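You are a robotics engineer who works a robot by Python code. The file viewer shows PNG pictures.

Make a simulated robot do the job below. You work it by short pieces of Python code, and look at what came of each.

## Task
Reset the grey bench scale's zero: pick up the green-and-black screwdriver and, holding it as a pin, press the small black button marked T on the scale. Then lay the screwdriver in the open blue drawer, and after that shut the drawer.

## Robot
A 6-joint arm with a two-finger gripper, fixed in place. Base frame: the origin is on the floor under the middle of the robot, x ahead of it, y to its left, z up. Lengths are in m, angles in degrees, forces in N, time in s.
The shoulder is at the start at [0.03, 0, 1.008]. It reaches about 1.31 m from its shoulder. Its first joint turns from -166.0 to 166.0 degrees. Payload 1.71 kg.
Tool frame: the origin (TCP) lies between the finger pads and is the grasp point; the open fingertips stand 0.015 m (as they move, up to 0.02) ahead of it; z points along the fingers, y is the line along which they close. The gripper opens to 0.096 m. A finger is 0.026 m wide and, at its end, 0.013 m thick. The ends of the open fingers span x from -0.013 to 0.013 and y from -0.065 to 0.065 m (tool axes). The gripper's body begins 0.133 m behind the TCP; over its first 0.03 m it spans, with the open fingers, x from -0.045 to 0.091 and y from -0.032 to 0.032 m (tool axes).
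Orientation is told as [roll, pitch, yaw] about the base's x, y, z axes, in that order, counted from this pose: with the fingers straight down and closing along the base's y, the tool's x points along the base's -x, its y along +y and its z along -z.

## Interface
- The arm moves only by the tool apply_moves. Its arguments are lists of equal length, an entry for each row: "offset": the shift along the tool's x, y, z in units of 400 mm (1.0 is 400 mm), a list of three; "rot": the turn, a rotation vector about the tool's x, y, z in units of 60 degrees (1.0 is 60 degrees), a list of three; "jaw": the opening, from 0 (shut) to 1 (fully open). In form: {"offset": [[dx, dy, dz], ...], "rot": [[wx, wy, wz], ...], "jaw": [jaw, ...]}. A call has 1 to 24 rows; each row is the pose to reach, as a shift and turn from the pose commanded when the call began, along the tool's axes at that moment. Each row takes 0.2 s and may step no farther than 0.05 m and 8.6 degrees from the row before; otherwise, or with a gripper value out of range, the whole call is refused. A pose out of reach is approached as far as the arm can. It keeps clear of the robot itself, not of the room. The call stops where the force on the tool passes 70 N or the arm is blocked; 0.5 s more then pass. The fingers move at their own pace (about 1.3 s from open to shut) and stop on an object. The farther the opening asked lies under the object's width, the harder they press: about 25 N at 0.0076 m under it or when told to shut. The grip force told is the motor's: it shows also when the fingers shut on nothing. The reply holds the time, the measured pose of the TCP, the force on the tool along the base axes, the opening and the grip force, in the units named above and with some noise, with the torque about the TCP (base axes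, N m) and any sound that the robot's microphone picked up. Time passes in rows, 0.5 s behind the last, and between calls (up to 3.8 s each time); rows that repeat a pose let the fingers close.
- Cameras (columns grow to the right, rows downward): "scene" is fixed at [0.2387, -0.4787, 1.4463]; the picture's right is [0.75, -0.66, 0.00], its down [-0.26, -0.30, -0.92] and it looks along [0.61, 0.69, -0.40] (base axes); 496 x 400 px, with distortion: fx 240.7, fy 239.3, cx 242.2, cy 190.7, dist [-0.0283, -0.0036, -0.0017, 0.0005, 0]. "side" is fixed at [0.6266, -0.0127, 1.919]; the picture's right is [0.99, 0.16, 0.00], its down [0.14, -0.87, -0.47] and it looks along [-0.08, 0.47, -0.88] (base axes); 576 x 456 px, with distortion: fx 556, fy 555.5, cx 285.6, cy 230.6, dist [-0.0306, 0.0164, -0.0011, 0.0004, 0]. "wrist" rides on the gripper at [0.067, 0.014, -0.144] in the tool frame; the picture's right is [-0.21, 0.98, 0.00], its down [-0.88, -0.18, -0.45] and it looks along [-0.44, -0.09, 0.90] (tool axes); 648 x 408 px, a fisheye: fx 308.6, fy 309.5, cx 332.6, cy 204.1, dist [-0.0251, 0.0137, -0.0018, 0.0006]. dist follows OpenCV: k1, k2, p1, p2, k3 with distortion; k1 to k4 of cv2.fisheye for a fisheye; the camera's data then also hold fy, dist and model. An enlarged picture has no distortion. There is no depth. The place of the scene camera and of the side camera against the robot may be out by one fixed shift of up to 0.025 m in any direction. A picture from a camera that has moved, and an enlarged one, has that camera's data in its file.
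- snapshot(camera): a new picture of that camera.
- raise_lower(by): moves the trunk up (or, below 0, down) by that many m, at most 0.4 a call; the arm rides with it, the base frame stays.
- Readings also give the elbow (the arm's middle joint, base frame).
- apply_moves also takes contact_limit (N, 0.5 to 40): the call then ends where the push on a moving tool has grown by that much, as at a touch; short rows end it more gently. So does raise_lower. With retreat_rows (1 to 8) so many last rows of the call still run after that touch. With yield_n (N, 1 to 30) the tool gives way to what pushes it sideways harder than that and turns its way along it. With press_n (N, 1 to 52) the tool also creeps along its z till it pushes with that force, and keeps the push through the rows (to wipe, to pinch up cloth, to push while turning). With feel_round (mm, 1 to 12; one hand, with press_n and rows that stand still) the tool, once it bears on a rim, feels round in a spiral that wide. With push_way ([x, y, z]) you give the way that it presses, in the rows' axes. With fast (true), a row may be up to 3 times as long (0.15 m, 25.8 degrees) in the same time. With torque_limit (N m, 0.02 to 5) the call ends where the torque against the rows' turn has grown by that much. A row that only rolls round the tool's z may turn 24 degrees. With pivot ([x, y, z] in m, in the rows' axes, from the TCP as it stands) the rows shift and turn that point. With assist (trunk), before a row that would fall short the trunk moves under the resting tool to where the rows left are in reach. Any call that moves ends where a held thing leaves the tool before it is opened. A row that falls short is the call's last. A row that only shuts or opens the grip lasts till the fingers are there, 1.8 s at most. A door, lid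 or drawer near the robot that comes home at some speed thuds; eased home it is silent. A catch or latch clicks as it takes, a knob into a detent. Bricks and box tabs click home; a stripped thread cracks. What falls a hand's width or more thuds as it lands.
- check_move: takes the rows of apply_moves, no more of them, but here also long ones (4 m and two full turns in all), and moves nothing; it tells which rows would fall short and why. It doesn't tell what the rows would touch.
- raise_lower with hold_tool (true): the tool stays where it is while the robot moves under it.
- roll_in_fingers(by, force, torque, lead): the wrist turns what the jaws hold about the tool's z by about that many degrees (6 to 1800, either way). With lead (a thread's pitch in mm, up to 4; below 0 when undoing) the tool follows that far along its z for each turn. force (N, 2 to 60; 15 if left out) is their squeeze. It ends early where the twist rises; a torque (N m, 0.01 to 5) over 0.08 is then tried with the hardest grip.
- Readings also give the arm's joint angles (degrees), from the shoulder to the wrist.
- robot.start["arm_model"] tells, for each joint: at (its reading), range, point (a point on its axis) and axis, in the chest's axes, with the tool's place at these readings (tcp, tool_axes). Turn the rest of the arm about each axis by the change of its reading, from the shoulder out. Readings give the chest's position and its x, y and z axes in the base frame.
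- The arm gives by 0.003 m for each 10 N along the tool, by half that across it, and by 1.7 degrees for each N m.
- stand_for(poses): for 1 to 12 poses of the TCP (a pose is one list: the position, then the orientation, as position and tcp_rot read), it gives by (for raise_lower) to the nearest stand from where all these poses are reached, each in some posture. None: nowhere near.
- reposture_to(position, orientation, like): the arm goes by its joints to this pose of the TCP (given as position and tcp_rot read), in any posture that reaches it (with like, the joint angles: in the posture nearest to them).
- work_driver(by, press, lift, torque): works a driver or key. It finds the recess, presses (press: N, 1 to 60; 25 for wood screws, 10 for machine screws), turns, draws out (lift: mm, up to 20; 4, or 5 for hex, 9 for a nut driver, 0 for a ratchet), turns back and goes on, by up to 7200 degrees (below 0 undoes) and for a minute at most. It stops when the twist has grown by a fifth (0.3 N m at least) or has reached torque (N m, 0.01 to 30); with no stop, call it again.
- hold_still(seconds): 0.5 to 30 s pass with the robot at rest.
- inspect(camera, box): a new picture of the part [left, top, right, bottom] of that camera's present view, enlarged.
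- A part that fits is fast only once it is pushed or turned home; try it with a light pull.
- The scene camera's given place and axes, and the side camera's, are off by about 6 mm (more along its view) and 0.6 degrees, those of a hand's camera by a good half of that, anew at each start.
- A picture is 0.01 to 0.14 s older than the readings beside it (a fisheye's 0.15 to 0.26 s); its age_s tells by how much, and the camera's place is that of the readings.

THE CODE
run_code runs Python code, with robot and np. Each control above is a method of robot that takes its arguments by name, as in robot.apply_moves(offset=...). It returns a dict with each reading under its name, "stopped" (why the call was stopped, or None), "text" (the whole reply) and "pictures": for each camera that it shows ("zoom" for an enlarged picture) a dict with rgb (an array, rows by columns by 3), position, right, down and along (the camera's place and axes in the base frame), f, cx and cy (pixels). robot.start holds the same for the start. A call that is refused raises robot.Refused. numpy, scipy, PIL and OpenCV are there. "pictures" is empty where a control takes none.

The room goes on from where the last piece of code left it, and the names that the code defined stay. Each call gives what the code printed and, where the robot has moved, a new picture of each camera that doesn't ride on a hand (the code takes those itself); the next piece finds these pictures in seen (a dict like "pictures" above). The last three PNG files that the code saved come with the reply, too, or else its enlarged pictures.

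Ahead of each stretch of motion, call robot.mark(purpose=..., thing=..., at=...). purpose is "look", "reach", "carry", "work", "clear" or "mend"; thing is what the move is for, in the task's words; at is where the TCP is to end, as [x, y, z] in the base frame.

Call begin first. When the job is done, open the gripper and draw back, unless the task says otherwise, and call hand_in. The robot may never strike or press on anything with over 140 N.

Request:
begin()

```text
The code runs in /workdir/runs/start0.
t: 0.0
position: [0.451, 0.3024, 1.19]
tcp_rot: [0.1, 0.0, 0.0]
wrist_force: [0.8, -0.1, 0.2]
moment: [-0.01, 0.03, 0.0]
gripper_width: 0.0959
grip_force: 0.0
joint angles: [-37.2, -6.7, 0.0, 96.7, -0.5, 89.3, 37.2]
elbow: [-0.0154, -0.0343, 1.5027]
trunk travel left (down, up): [-0.175, 0.215]
chest position: [0.0153, 0.0005, 1.007]
chest axes: [[0.9999, 0.0002, -0.0156], [-0.0002, 1.0, -0.0001], [0.0156, 0.0001, 0.9999]]
at 0 s; pictures: scene, side
```

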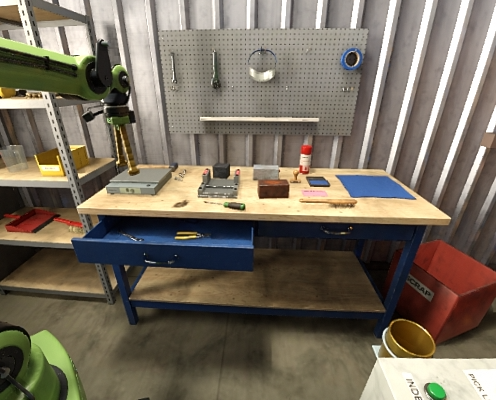

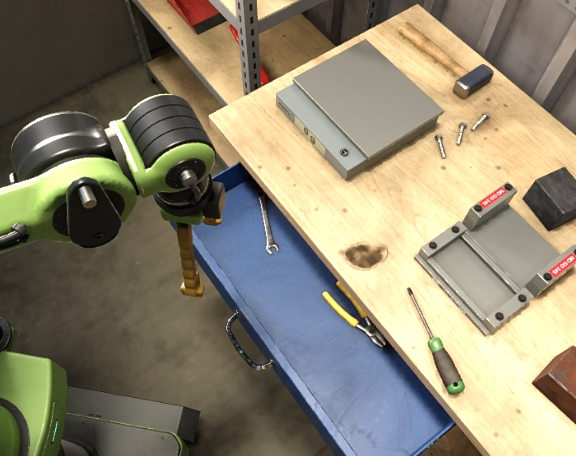

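```python
import json
print(robot.start.keys())
for k,v in robot.start.items():
    if k not in('pictures',): print(k, v)
for c,p in robot.start['pictures'].items():
    print(c,{k:(v if k!='rgb' else v.shape) for k,v in p.items()})
from PIL import Image
def save(p,name,scale=1):
    im=Image.fromarray(p['rgb'])
    if scale!=1: im=im.resize((int(im.width*scale),int(im.height*scale)),Image.LANCZOS)
    im.save(name)
r=robot.inspect(camera='side',box=[270,30,460,190]); zs=r['pictures']['zoom']; print(r['text']); print({k:(v if k!='rgb' else v.shape) for k,v in zs.items()})
r=robot.inspect(camera='side',box=[380,275,500,405]); zd=r['pictures']['zoom']
r=robot.snapshot(camera='wrist'); w0=r['pictures']['wrist'];print({k:(v if k!='rgb' else v.shape) for k,v in w0.items()})
save(zs,'a.png');save(zd,'b.png');save(w0,'c.png',1.5)
```

```text
dict_keys(['stopped', 'text', 't', 'position', 'tcp_rot', 'wrist_force', 'moment', 'gripper_width', 'grip_force', 'joint angles', 'elbow', 'trunk travel left (down, up)', 'chest position', 'chest axes', 'pictures', 'arm_model'])
stopped None
text t: 0.0
position: [0.451, 0.3024, 1.19]
tcp_rot: [0.1, 0.0, 0.0]
wrist_force: [0.8, -0.1, 0.2]
moment: [-0.01, 0.03, 0.0]
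gripper_width: 0.0959
grip_force: 0.0
joint angles: [-37.2, -6.7, 0.0, 96.7, -0.5, 89.3, 37.2]
elbow: [-0.0154, -0.0343, 1.5027]
trunk travel left (down, up): [-0.175, 0.215]
chest position: [0.0153, 0.0005, 1.007]
chest axes: [[0.9999, 0.0002, -0.0156], [-0.0002, 1.0, -0.0001], [0.0156, 0.0001, 0.9999]]
t 0.0
position [0.451, 0.3024, 1.19]
tcp_rot [0.1, 0.0, 0.0]
wrist_force [0.8, -0.1, 0.2]
moment [-0.01, 0.03, 0.0]
gripper_width 0.0959
grip_force 0.0
joint angles [-37.2, -6.7, 0.0, 96.7, -0.5, 89.3, 37.2]
elbow [-0.0154, -0.0343, 1.5027]
trunk travel left (down, up) [-0.175, 0.215]
chest position [0.0153, 0.0005, 1.007]
chest axes [[0.9999, 0.0002, -0.0156], [-0.0002, 1.0, -0.0001], [0.0156, 0.0001, 0.9999]]
arm_model {'at': [-37.24, -6.67, 0.0, 96.73, -0.45, 89.3, 37.22], 'range': [[-164.0, 164.0], [-52.0, 84.0], [0.0, 0.0], [28.0, 167.0], [-164.0, 164.0], [-115.0, 115.0], [-172.0, 172.0]], 'point': [[0.0171, 0.0, -0.1773], [0.0143, -0.0001, 0.0006], [-0.0019, -0.0106, 0.1491], [-0.0396, -0.0352, 0.4957], [0.3255, 0.2418, 0.4474], [0.4051, 0.3023, 0.4486], [0.4071, 0.3024, 0.3836]], 'axis': [[0.0156, 0.0001, -0.9999], [0.0, 0.0, 0.0], [0.0, 0.0, 0.0], [0.0, 0.0, 0.0], [0.796, 0.6052, 0.0124], [-0.605, 0.796, -0.0173], [0.0301, 0.0011, -0.9996]], 'slides': [False, False, False, False, False, False, False], 'tcp': [0.4127, 0.3026, 0.1967], 'tool_axes': [[-0.9996, -0.0004, -0.0301], [-0.0005, 1.0, 0.0011], [0.0301, 0.0011, -0.9996]]}
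scene {'position': array([ 0.2387, -0.4787,  1.4463]), 'right': array([ 0.7498, -0.6617,  0.    ]), 'down': array([-0.2634, -0.2984, -0.9174]), 'along': array([ 0.607 ,  0.6878, -0.398 ]), 'f': 240.7, 'cx': 242.2, 'cy': 190.7, 'fy': 239.3, 'dist': array([-0.0283, -0.0036, -0.0017,  0.0005,  0.    ]), 'model': 'radial', 'age_s': 0.019, 'rgb': (400, 496, 3)}
wrist {'position': array([0.3822, 0.3168, 1.3341]), 'right': array([0.2058, 0.9786, 0.0023]), 'down': array([ 0.8768, -0.1854,  0.4438]), 'along': array([ 0.4347, -0.0893, -0.8961]), 'f': 308.6, 'cx': 332.6, 'cy': 204.1, 'fy': 309.5, 'dist': array([-0.0251,  0.0137, -0.0018,  0.0006]), 'model': 'fisheye', 'age_s': 0.207, 'rgb': (408, 648, 3)}
side {'position': array([ 0.6266, -0.0127,  1.919 ]), 'right': array([0.9871, 0.1599, 0.    ]), 'down': array([ 0.1408, -0.8693, -0.4739]), 'along': array([-0.0758,  0.4678, -0.8806]), 'f': 556.0, 'cx': 285.6, 'cy': 230.6, 'fy': 555.5, 'dist': array([-0.0306,  0.0164, -0.0011,  0.0004,  0.    ]), 'model': 'radial', 'age_s': 0.044, 'rgb': (456, 576, 3)}
2.82 times; it has an f, cx and cy of its own
{'position': array([ 0.6266, -0.0127,  1.919 ]), 'right': array([0.9871, 0.1599, 0.    ]), 'down': array([ 0.1408, -0.8693, -0.4739]), 'along': array([-0.0758,  0.4678, -0.8806]), 'f': 1568.6, 'cx': 62.8, 'cy': 568.9, 'age_s': 0.044, 'rgb': (454, 576, 3)}
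{'position': array([0.3822, 0.3168, 1.3341]), 'right': array([0.2058, 0.9786, 0.0023]), 'down': array([ 0.8768, -0.1854,  0.4438]), 'along': array([ 0.4347, -0.0893, -0.8961]), 'f': 308.6, 'cx': 332.6, 'cy': 204.1, 'fy': 309.5, 'dist': array([-0.0251,  0.0137, -0.0018,  0.0006]), 'model': 'fisheye', 'age_s': 0.207, 'rgb': (408, 648, 3)}
at 0 s; pictures: a.png, b.png, c.png
```

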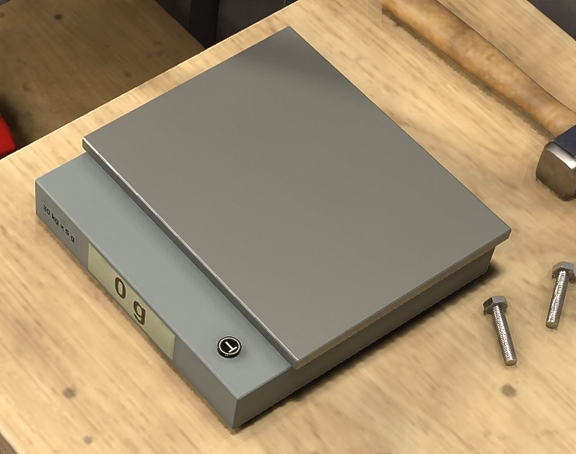

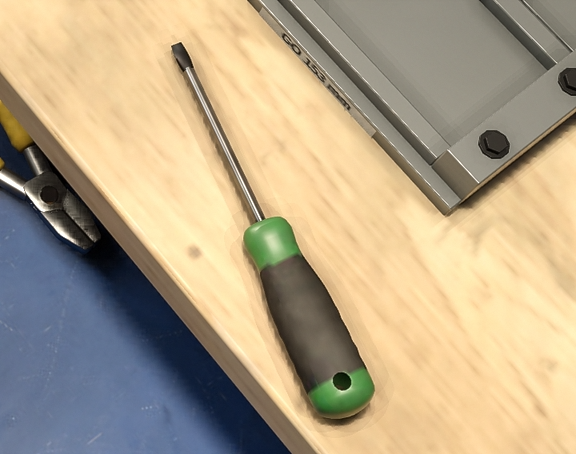

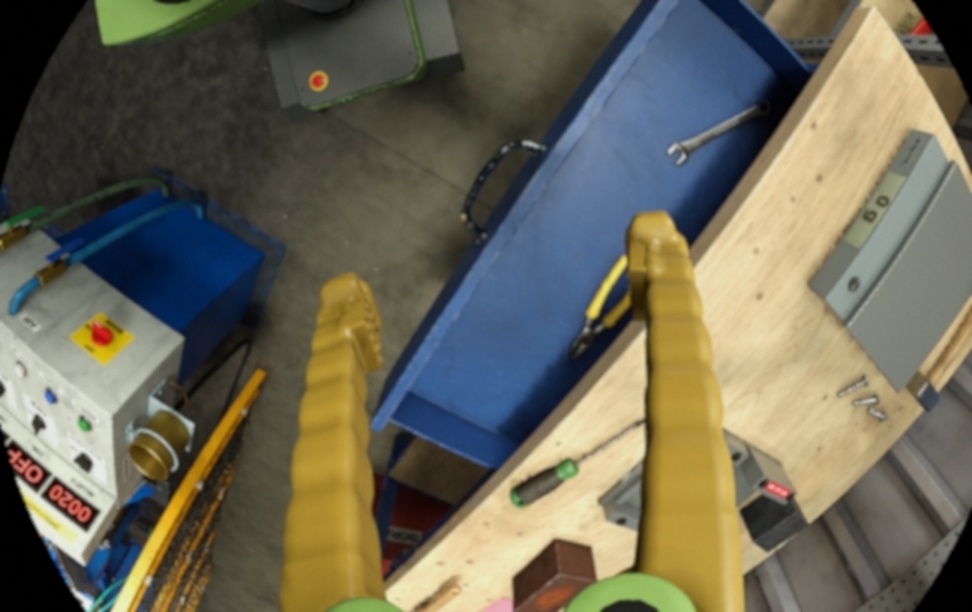

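```python
import cv2
from scipy.spatial.transform import Rotation as Rot
def ray(p,u,v):
    f=p['f'];fy=p.get('fy',f)
    K=np.array([[f,0,p['cx']],[0,fy,p['cy']],[0,0,1.]])
    pt=np.array([[[u,v]]],float)
    if 'dist' in p and p.get('model')=='fisheye':
        x,y=cv2.fisheye.undistortPoints(pt,K,np.array(p['dist'],float))[0,0]
    elif 'dist' in p:
        x,y=cv2.undistortPoints(pt,K,np.array(p['dist'],float))[0,0]
    else:
        x,y=(u-p['cx'])/f,(v-p['cy'])/fy
    d=x*np.array(p['right'])+y*np.array(p['down'])+np.array(p['along'])
    return np.array(p['position'],float),d/np.linalg.norm(d)
def proj(p,P):
    q=np.array(P,float)-p['position']
    c=np.array([q@p['right'],q@p['down'],q@p['along']])
    f=p['f'];fy=p.get('fy',f)
    K=np.array([[f,0,p['cx']],[0,fy,p['cy']],[0,0,1.]])
    if 'dist' in p and p.get('model')=='fisheye':
        return cv2.fisheye.projectPoints(c.reshape(1,1,3),np.zeros(3),np.zeros(3),K,np.array(p['dist'],float))[0][0,0]
    d=np.array(p['dist'],float) if 'dist' in p else np.zeros(5)
    return cv2.projectPoints(c.reshape(1,1,3),np.zeros(3),np.zeros(3),K,d)[0][0,0]
def tri(*obs):
    A=np.zeros((3,3));b=np.zeros(3);rs=[]
    for p,u,v in obs:
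        o,d=ray(p,u,v);M=np.eye(3)-np.outer(d,d);A+=M;b+=M@o;rs.append((o,M))
    X=np.linalg.solve(A,b)
    return X,[round(float(np.linalg.norm(M@(X-o))),4) for o,M in rs]
def onz(p,u,v,z):
    o,d=ray(p,u,v);return o+d*(z-o[2])/d[2]
def zoom(cam,box):
    return robot.inspect(camera=cam,box=box)['pictures']['zoom']
z1=zoom('scene',[100,150,185,215]); z2=zoom('scene',[185,175,268,240]); z3=zoom('side',[295,105,391,185])
save(z1,'a.png',2);save(z2,'b.png',2);save(z3,'c.png',2)
```

```text
at 0 s; pictures: a.png, b.png, c.png
```

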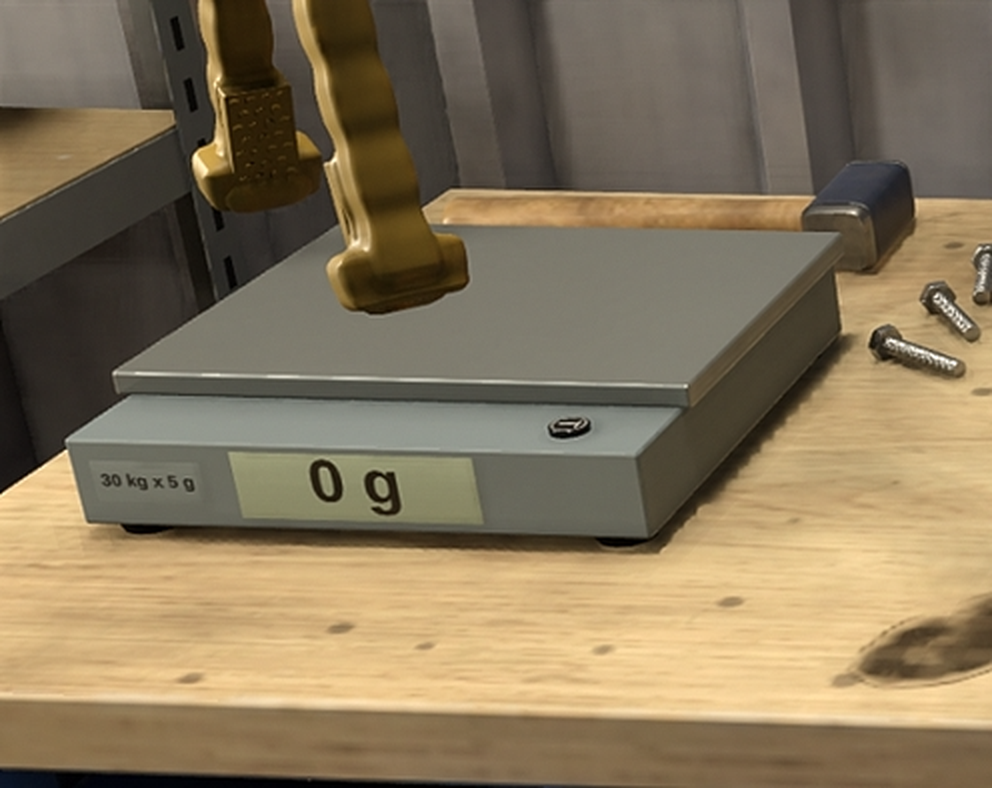

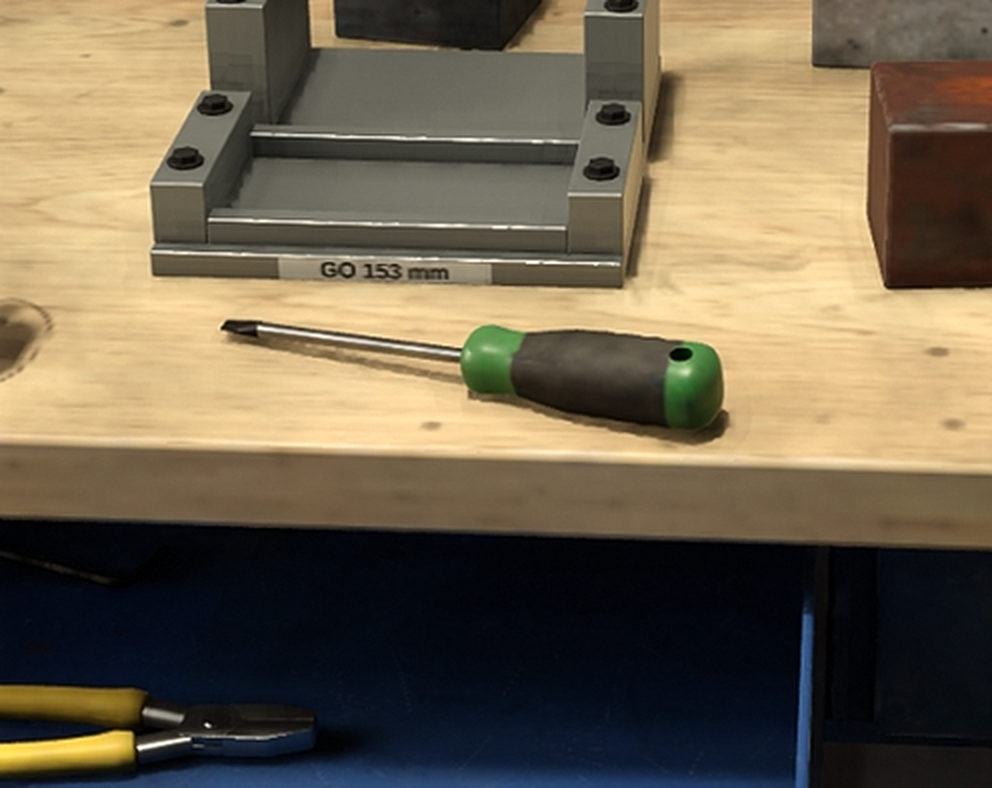

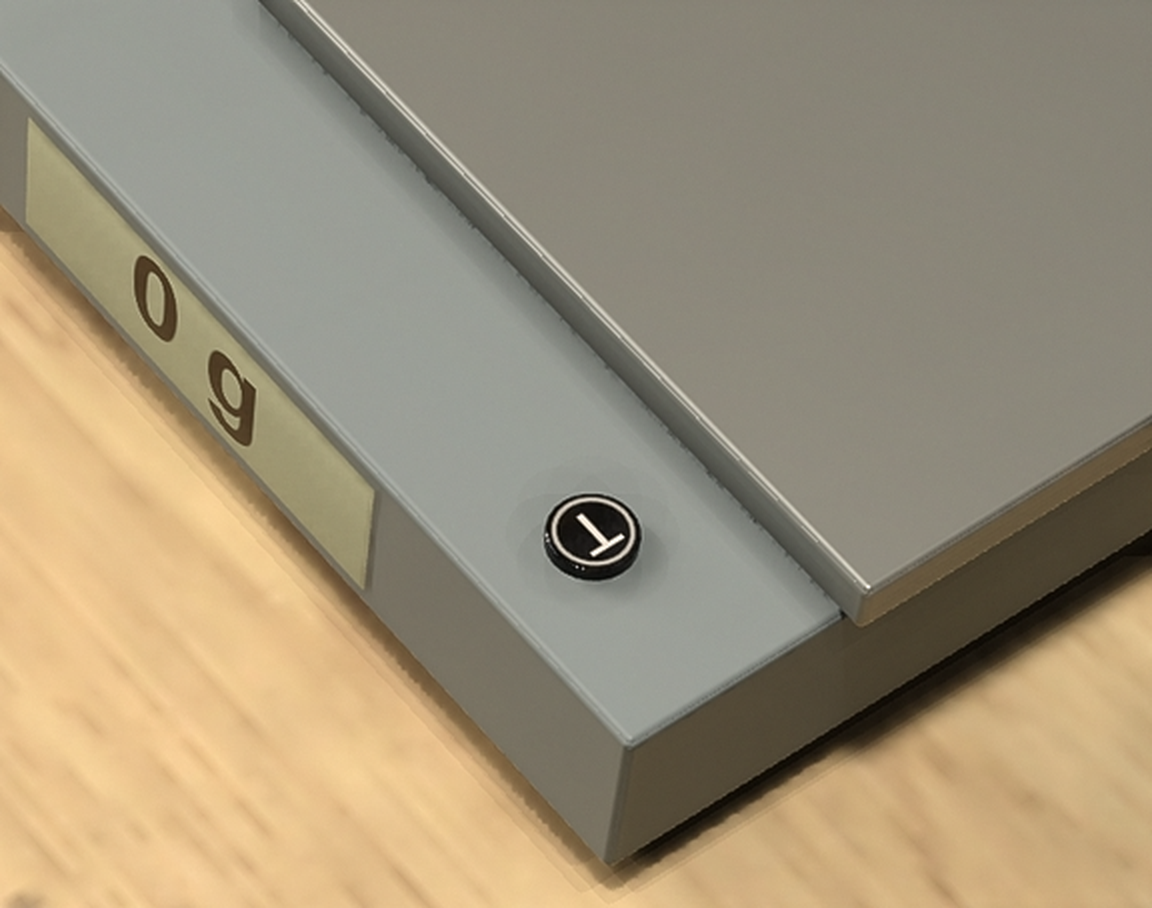

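```python
def S(p,u,v,s=2): return (p,(u+.5)/s-.5,(v+.5)/s-.5)
print('button',tri(S(z1,570,425),S(z3,594,531)))
print('ledge corner',tri(S(z1,638,455),S(z3,629,744)))
print('ledge bottom',tri(S(z1,648,539),S(z3,611,864)))
print('plate corner',tri(S(z1,688,386),S(z3,866,590)))
print('ledge corner L',tri(S(z1,67,440),(zs,36,180)))
print('plate corner L',tri(S(z1,113,373),(zs,83,139)))
print('plate corner BR',tri(S(z1,843,233),(zs,511,229)))
print('tip',tri(S(z2,222,326),(zd,176,44)))
print('neck',tri(S(z2,463,354),(zd,261,222)))
print('hole',tri(S(z2,681,354),(zd,342,381)))
print('knot',tri(S(z2,431,426),(zd,194,252)))
print('bolt',tri(S(z2,601,165),(zd,494,143)))
zw1=zoom('wrist',[320,265,450,355]);zw2=zoom('wrist',[520,100,648,240])
for z in (zw1,zw2): print({k:(v if k!='rgb' else v.shape) for k,v in z.items()})
save(zw1,'a.png',2);save(zw2,'b.png',2)
z4=zoom('side',[160,150,470,456]);save(z4,'c.png',2)
```

```text
button (array([0.63390586, 0.68987922, 0.98288443]), [0.0036, 0.0036])
ledge corner (array([0.64577262, 0.64669311, 0.9788063 ]), [0.0031, 0.0031])
ledge bottom (array([0.64571104, 0.64852288, 0.93770273]), [0.0039, 0.0039])
plate corner (array([0.68398342, 0.67735071, 0.99238724]), [0.0032, 0.0032])
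ledge corner L (array([0.46450057, 0.82993187, 0.97793386]), [0.0051, 0.0051])
plate corner L (array([0.49575401, 0.86621443, 0.99118648]), [0.0056, 0.0056])
plate corner BR (array([0.83197685, 0.82114153, 0.99741161]), [0.0035, 0.0035])
tip (array([0.79101611, 0.42706716, 0.93391121]), [0.0022, 0.0022])
neck (array([0.83944861, 0.3300783 , 0.94177126]), [0.0019, 0.0019])
hole (array([0.87904364, 0.2482303 , 0.95947025]), [0.0004, 0.0004])
knot (array([0.80900325, 0.31247331, 0.92775559]), [0.001, 0.001])
bolt (array([0.94963409, 0.37875614, 0.97582781]), [0.0009, 0.0009])
{'position': array([0.3822, 0.3168, 1.3341]), 'right': array([0.2058, 0.9786, 0.0023]), 'down': array([ 0.8768, -0.1854,  0.4438]), 'along': array([ 0.4347, -0.0893, -0.8961]), 'f': 1330.6, 'cx': 59.3, 'cy': -185.9, 'age_s': 0.207, 'rgb': (648, 648, 3)}
{'position': array([0.3822, 0.3168, 1.3341]), 'right': array([0.2058, 0.9786, 0.0023]), 'down': array([ 0.8768, -0.1854,  0.4438]), 'along': array([ 0.4347, -0.0893, -0.8961]), 'f': 582.5, 'cx': -411.1, 'cy': 441.8, 'age_s': 0.207, 'rgb': (648, 648, 3)}
at 0 s; pictures: a.png, b.png, c.png
```

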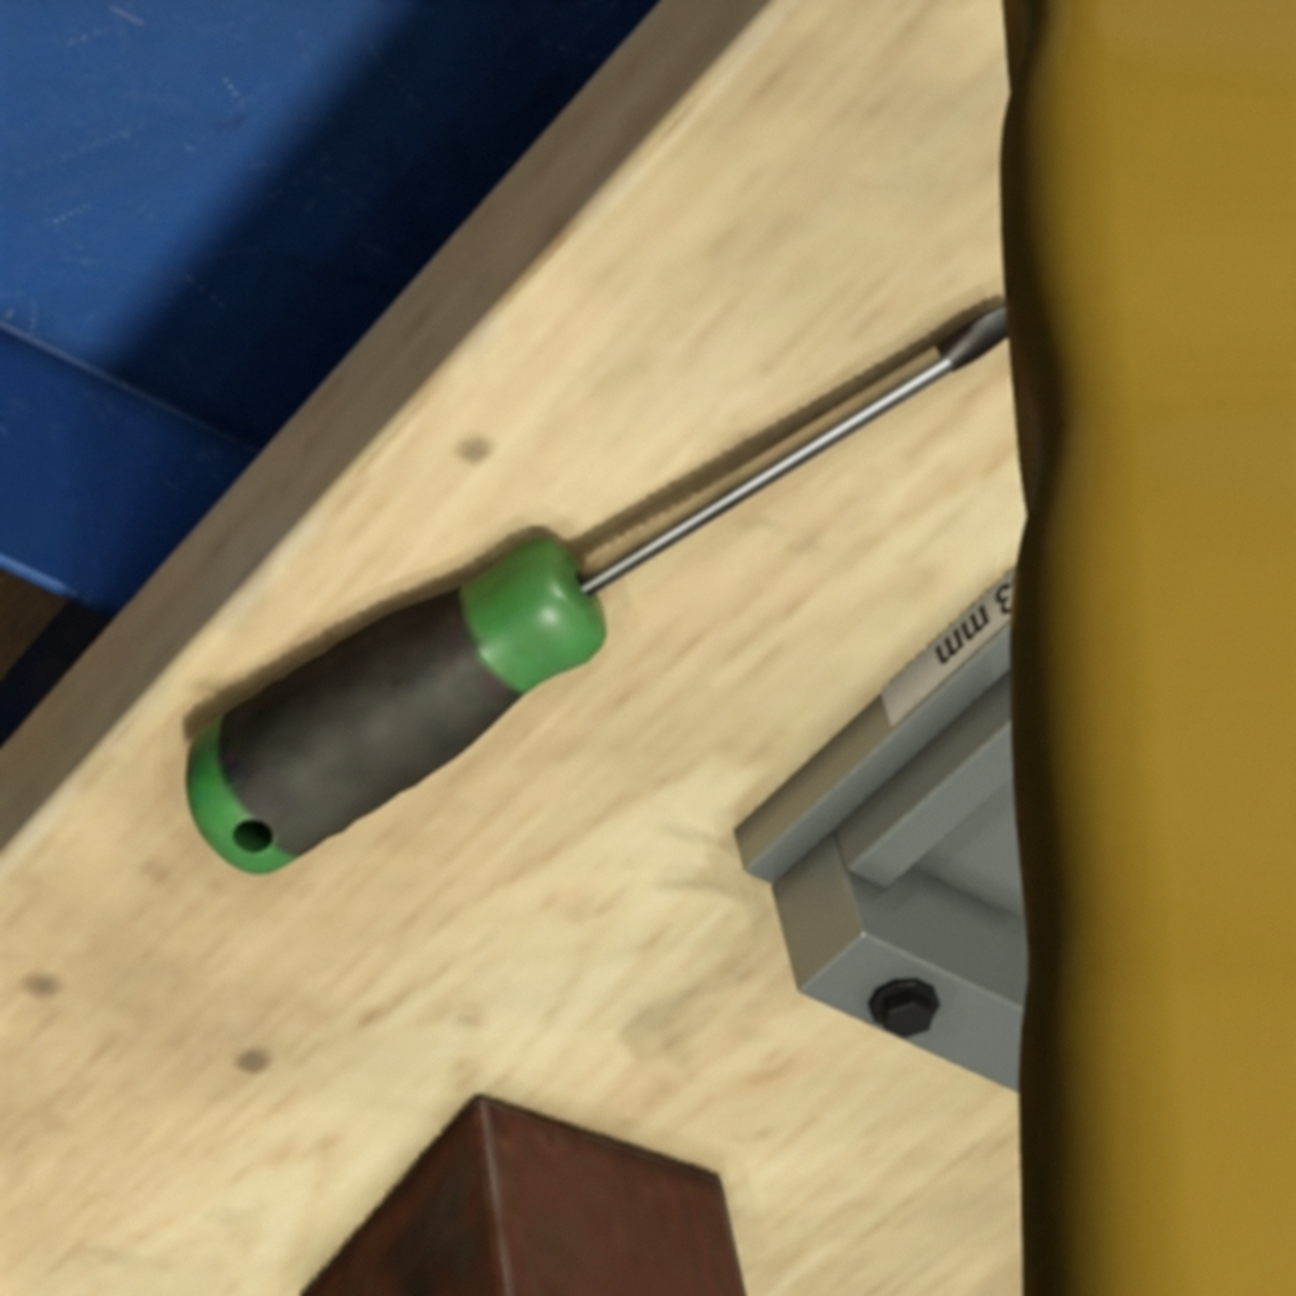

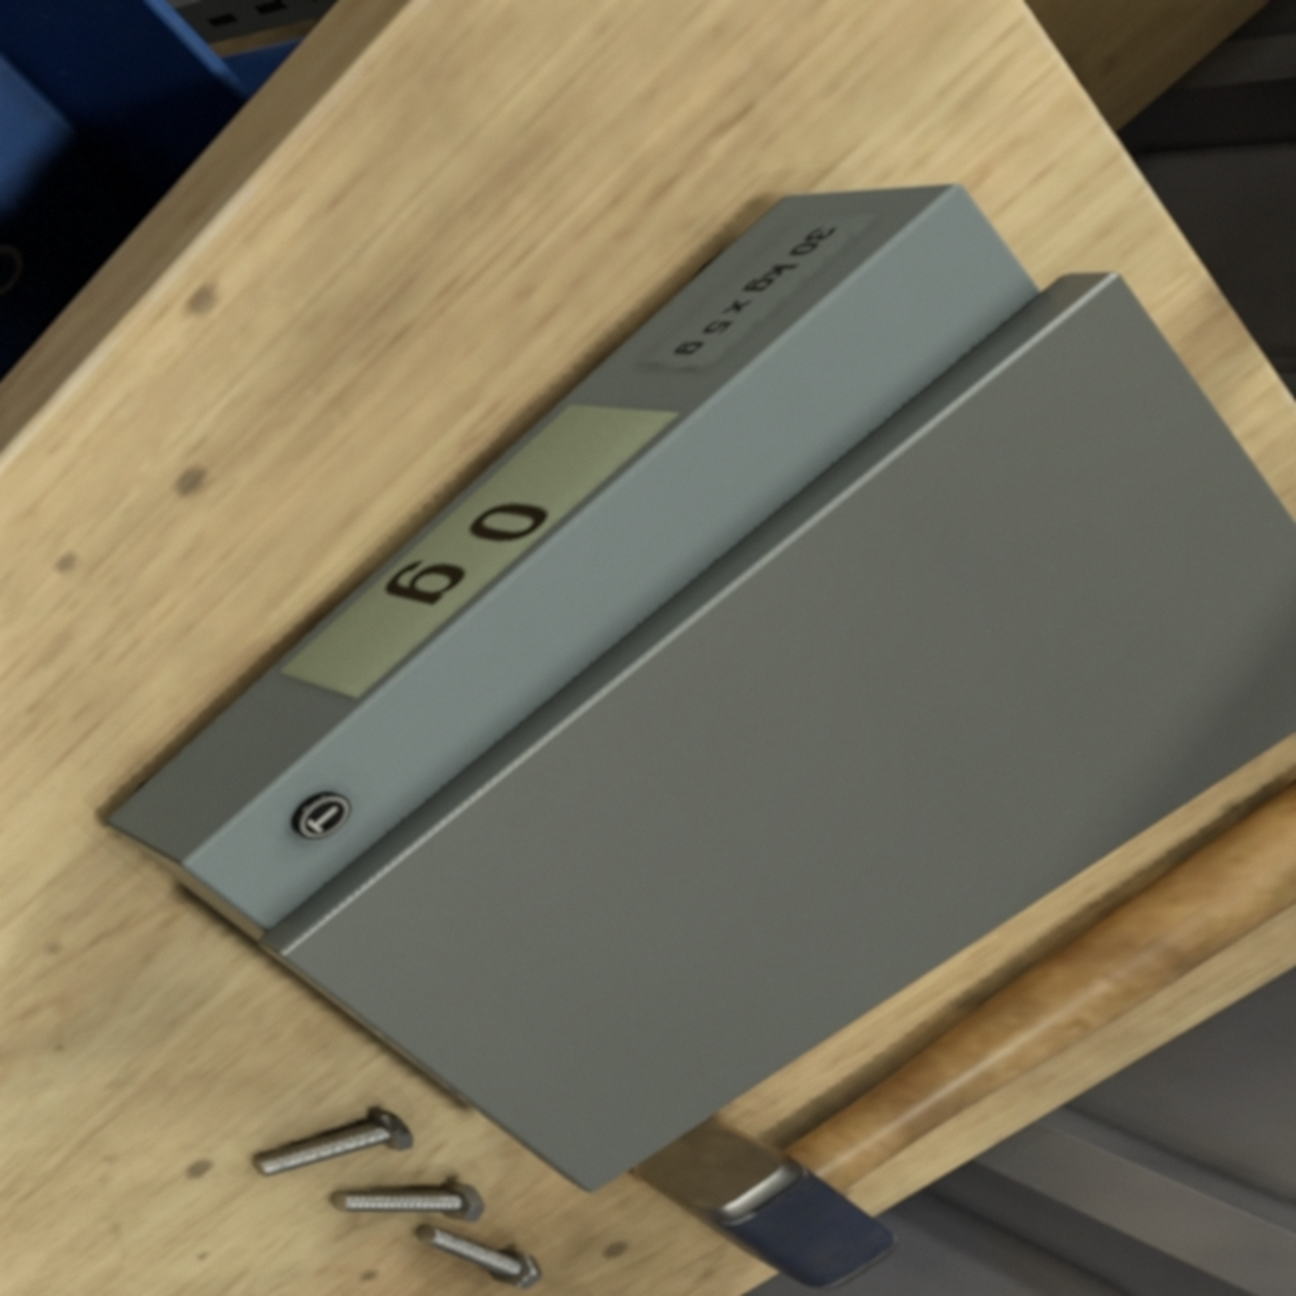

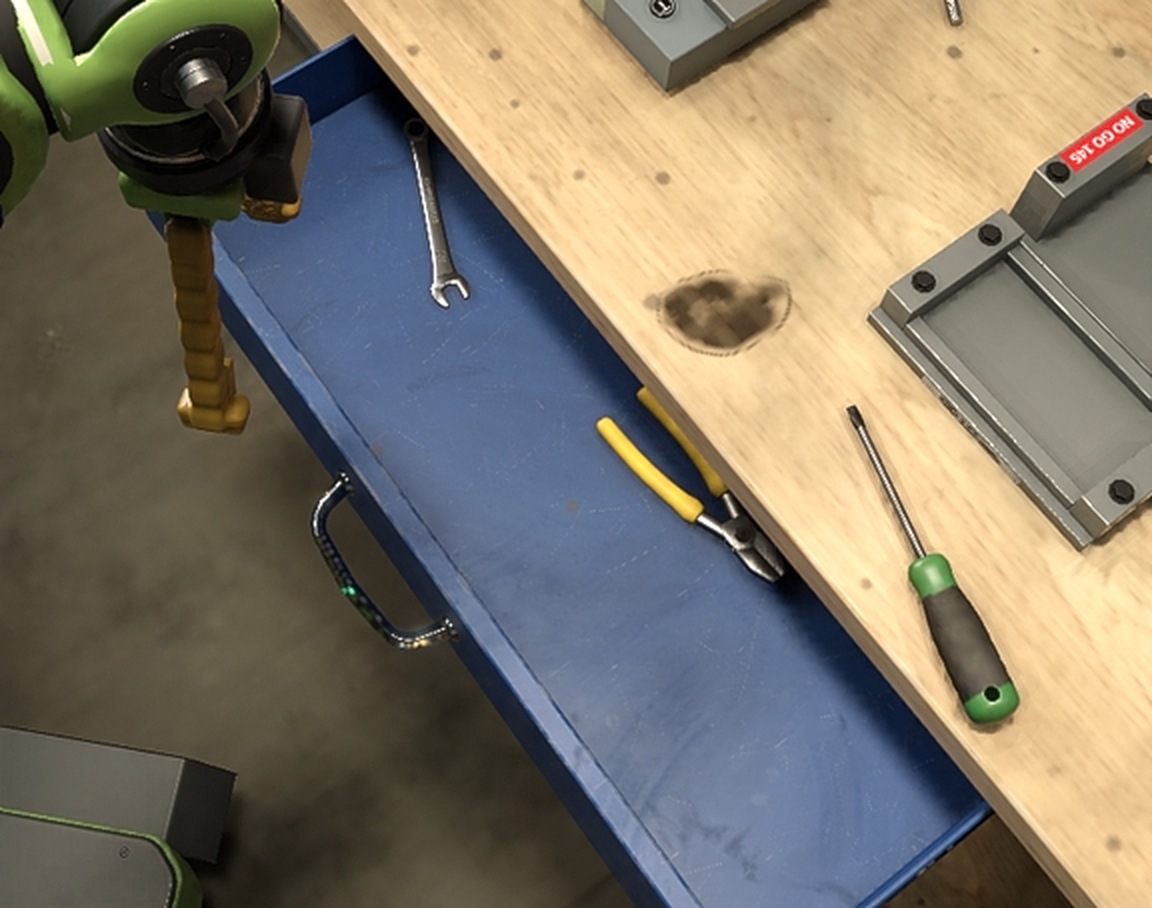

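```python
z5=zoom('scene',[65,205,165,280]); z6=zoom('scene',[160,205,260,280]); zw3=zoom('wrist',[240,60,420,320])
save(z5,'a.png',2);save(z6,'b.png',2);save(zw3,'c.png',2)
```

```text
at 0 s; pictures: a.png, b.png, c.png
```

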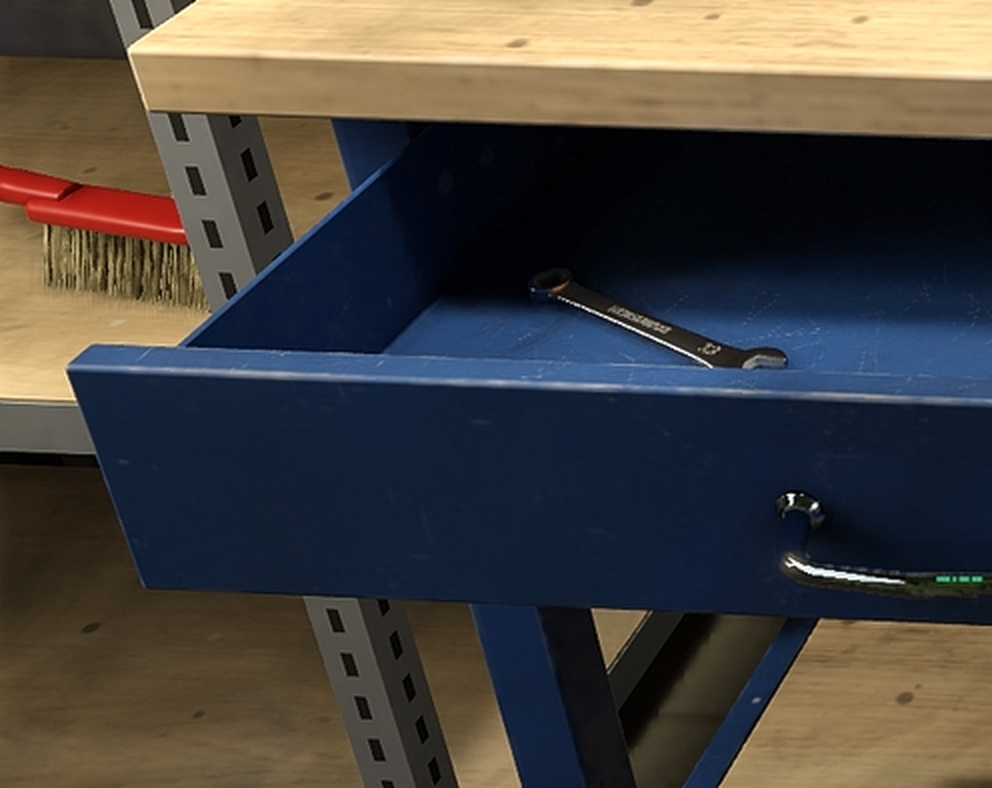

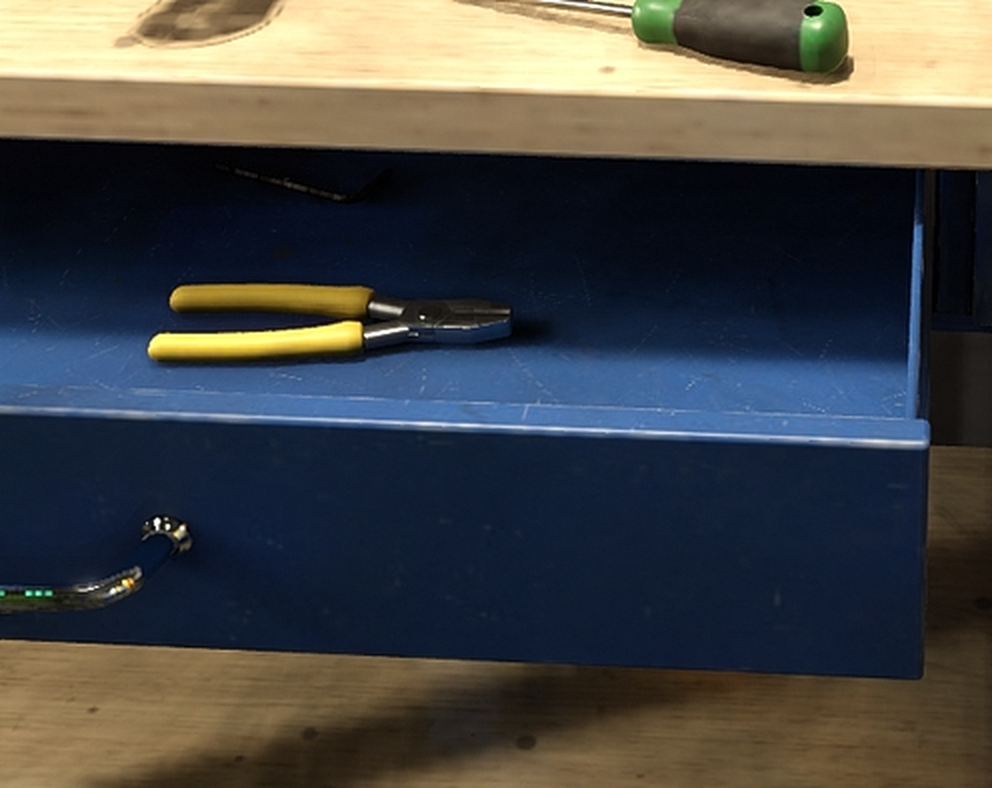

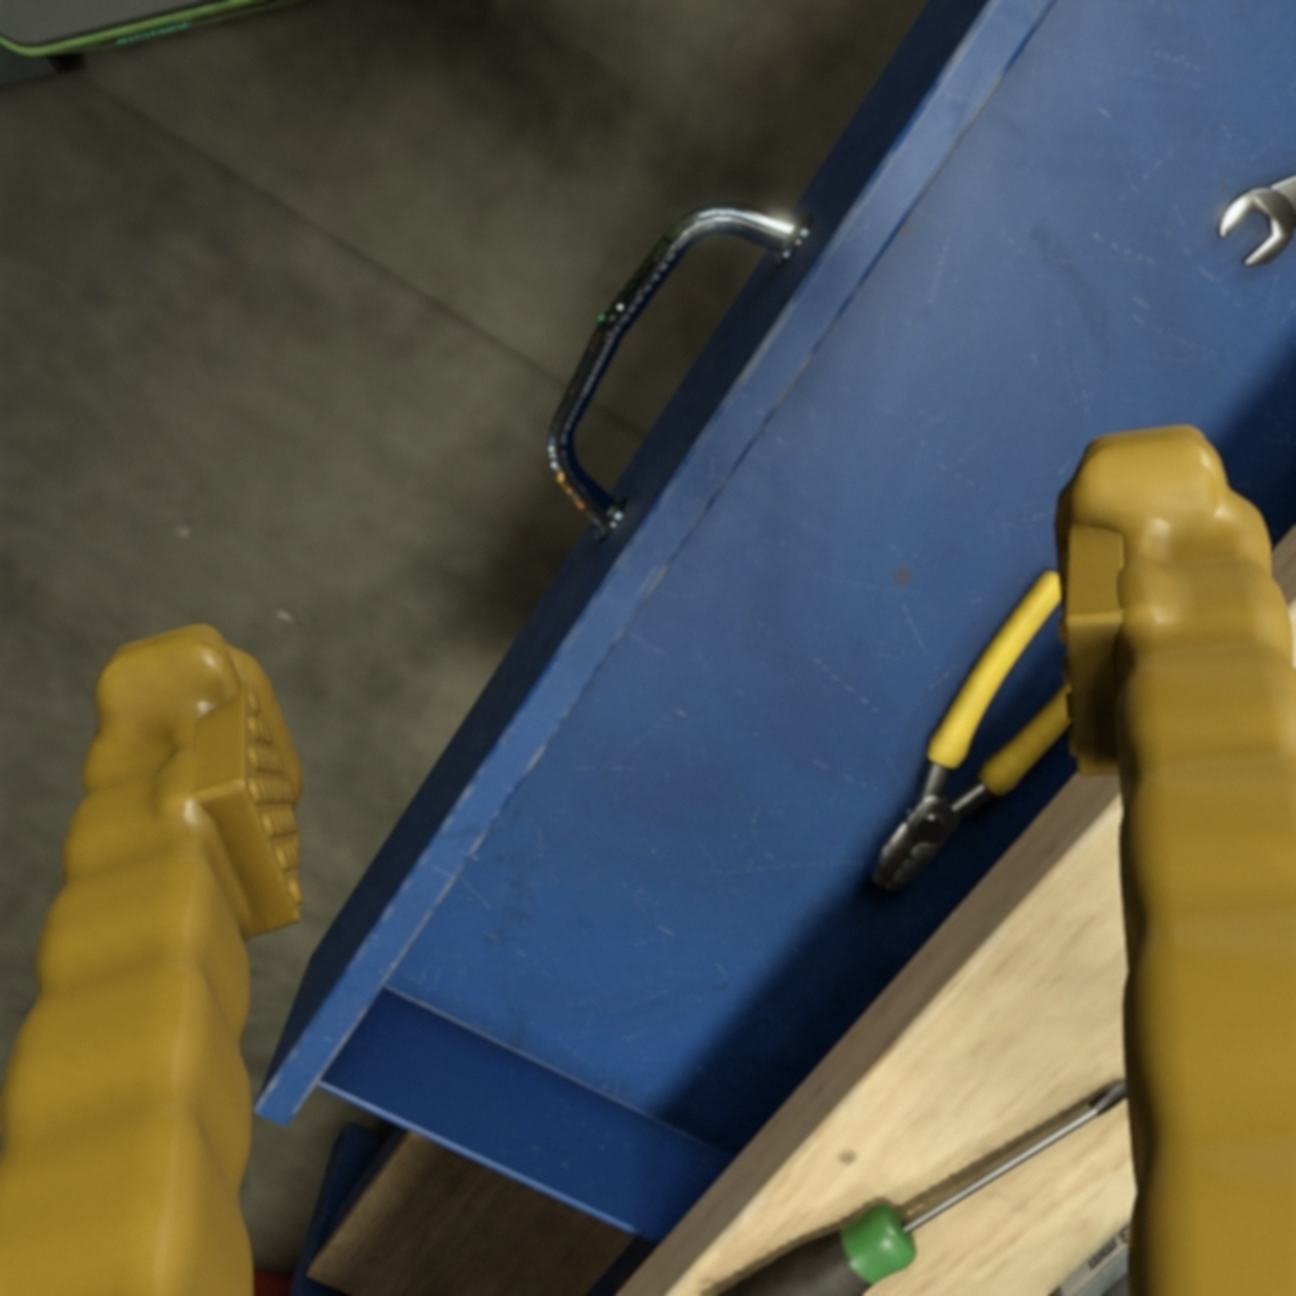

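```python
z7=zoom('side',[165,245,285,380]); zw4=zoom('wrist',[380,0,560,140]); z8=zoom('side',[310,356,470,456])
save(z7,'a.png',2);save(zw4,'b.png',2);save(z8,'c.png',2)
```

```text
at 0 s; pictures: a.png, b.png, c.png
```

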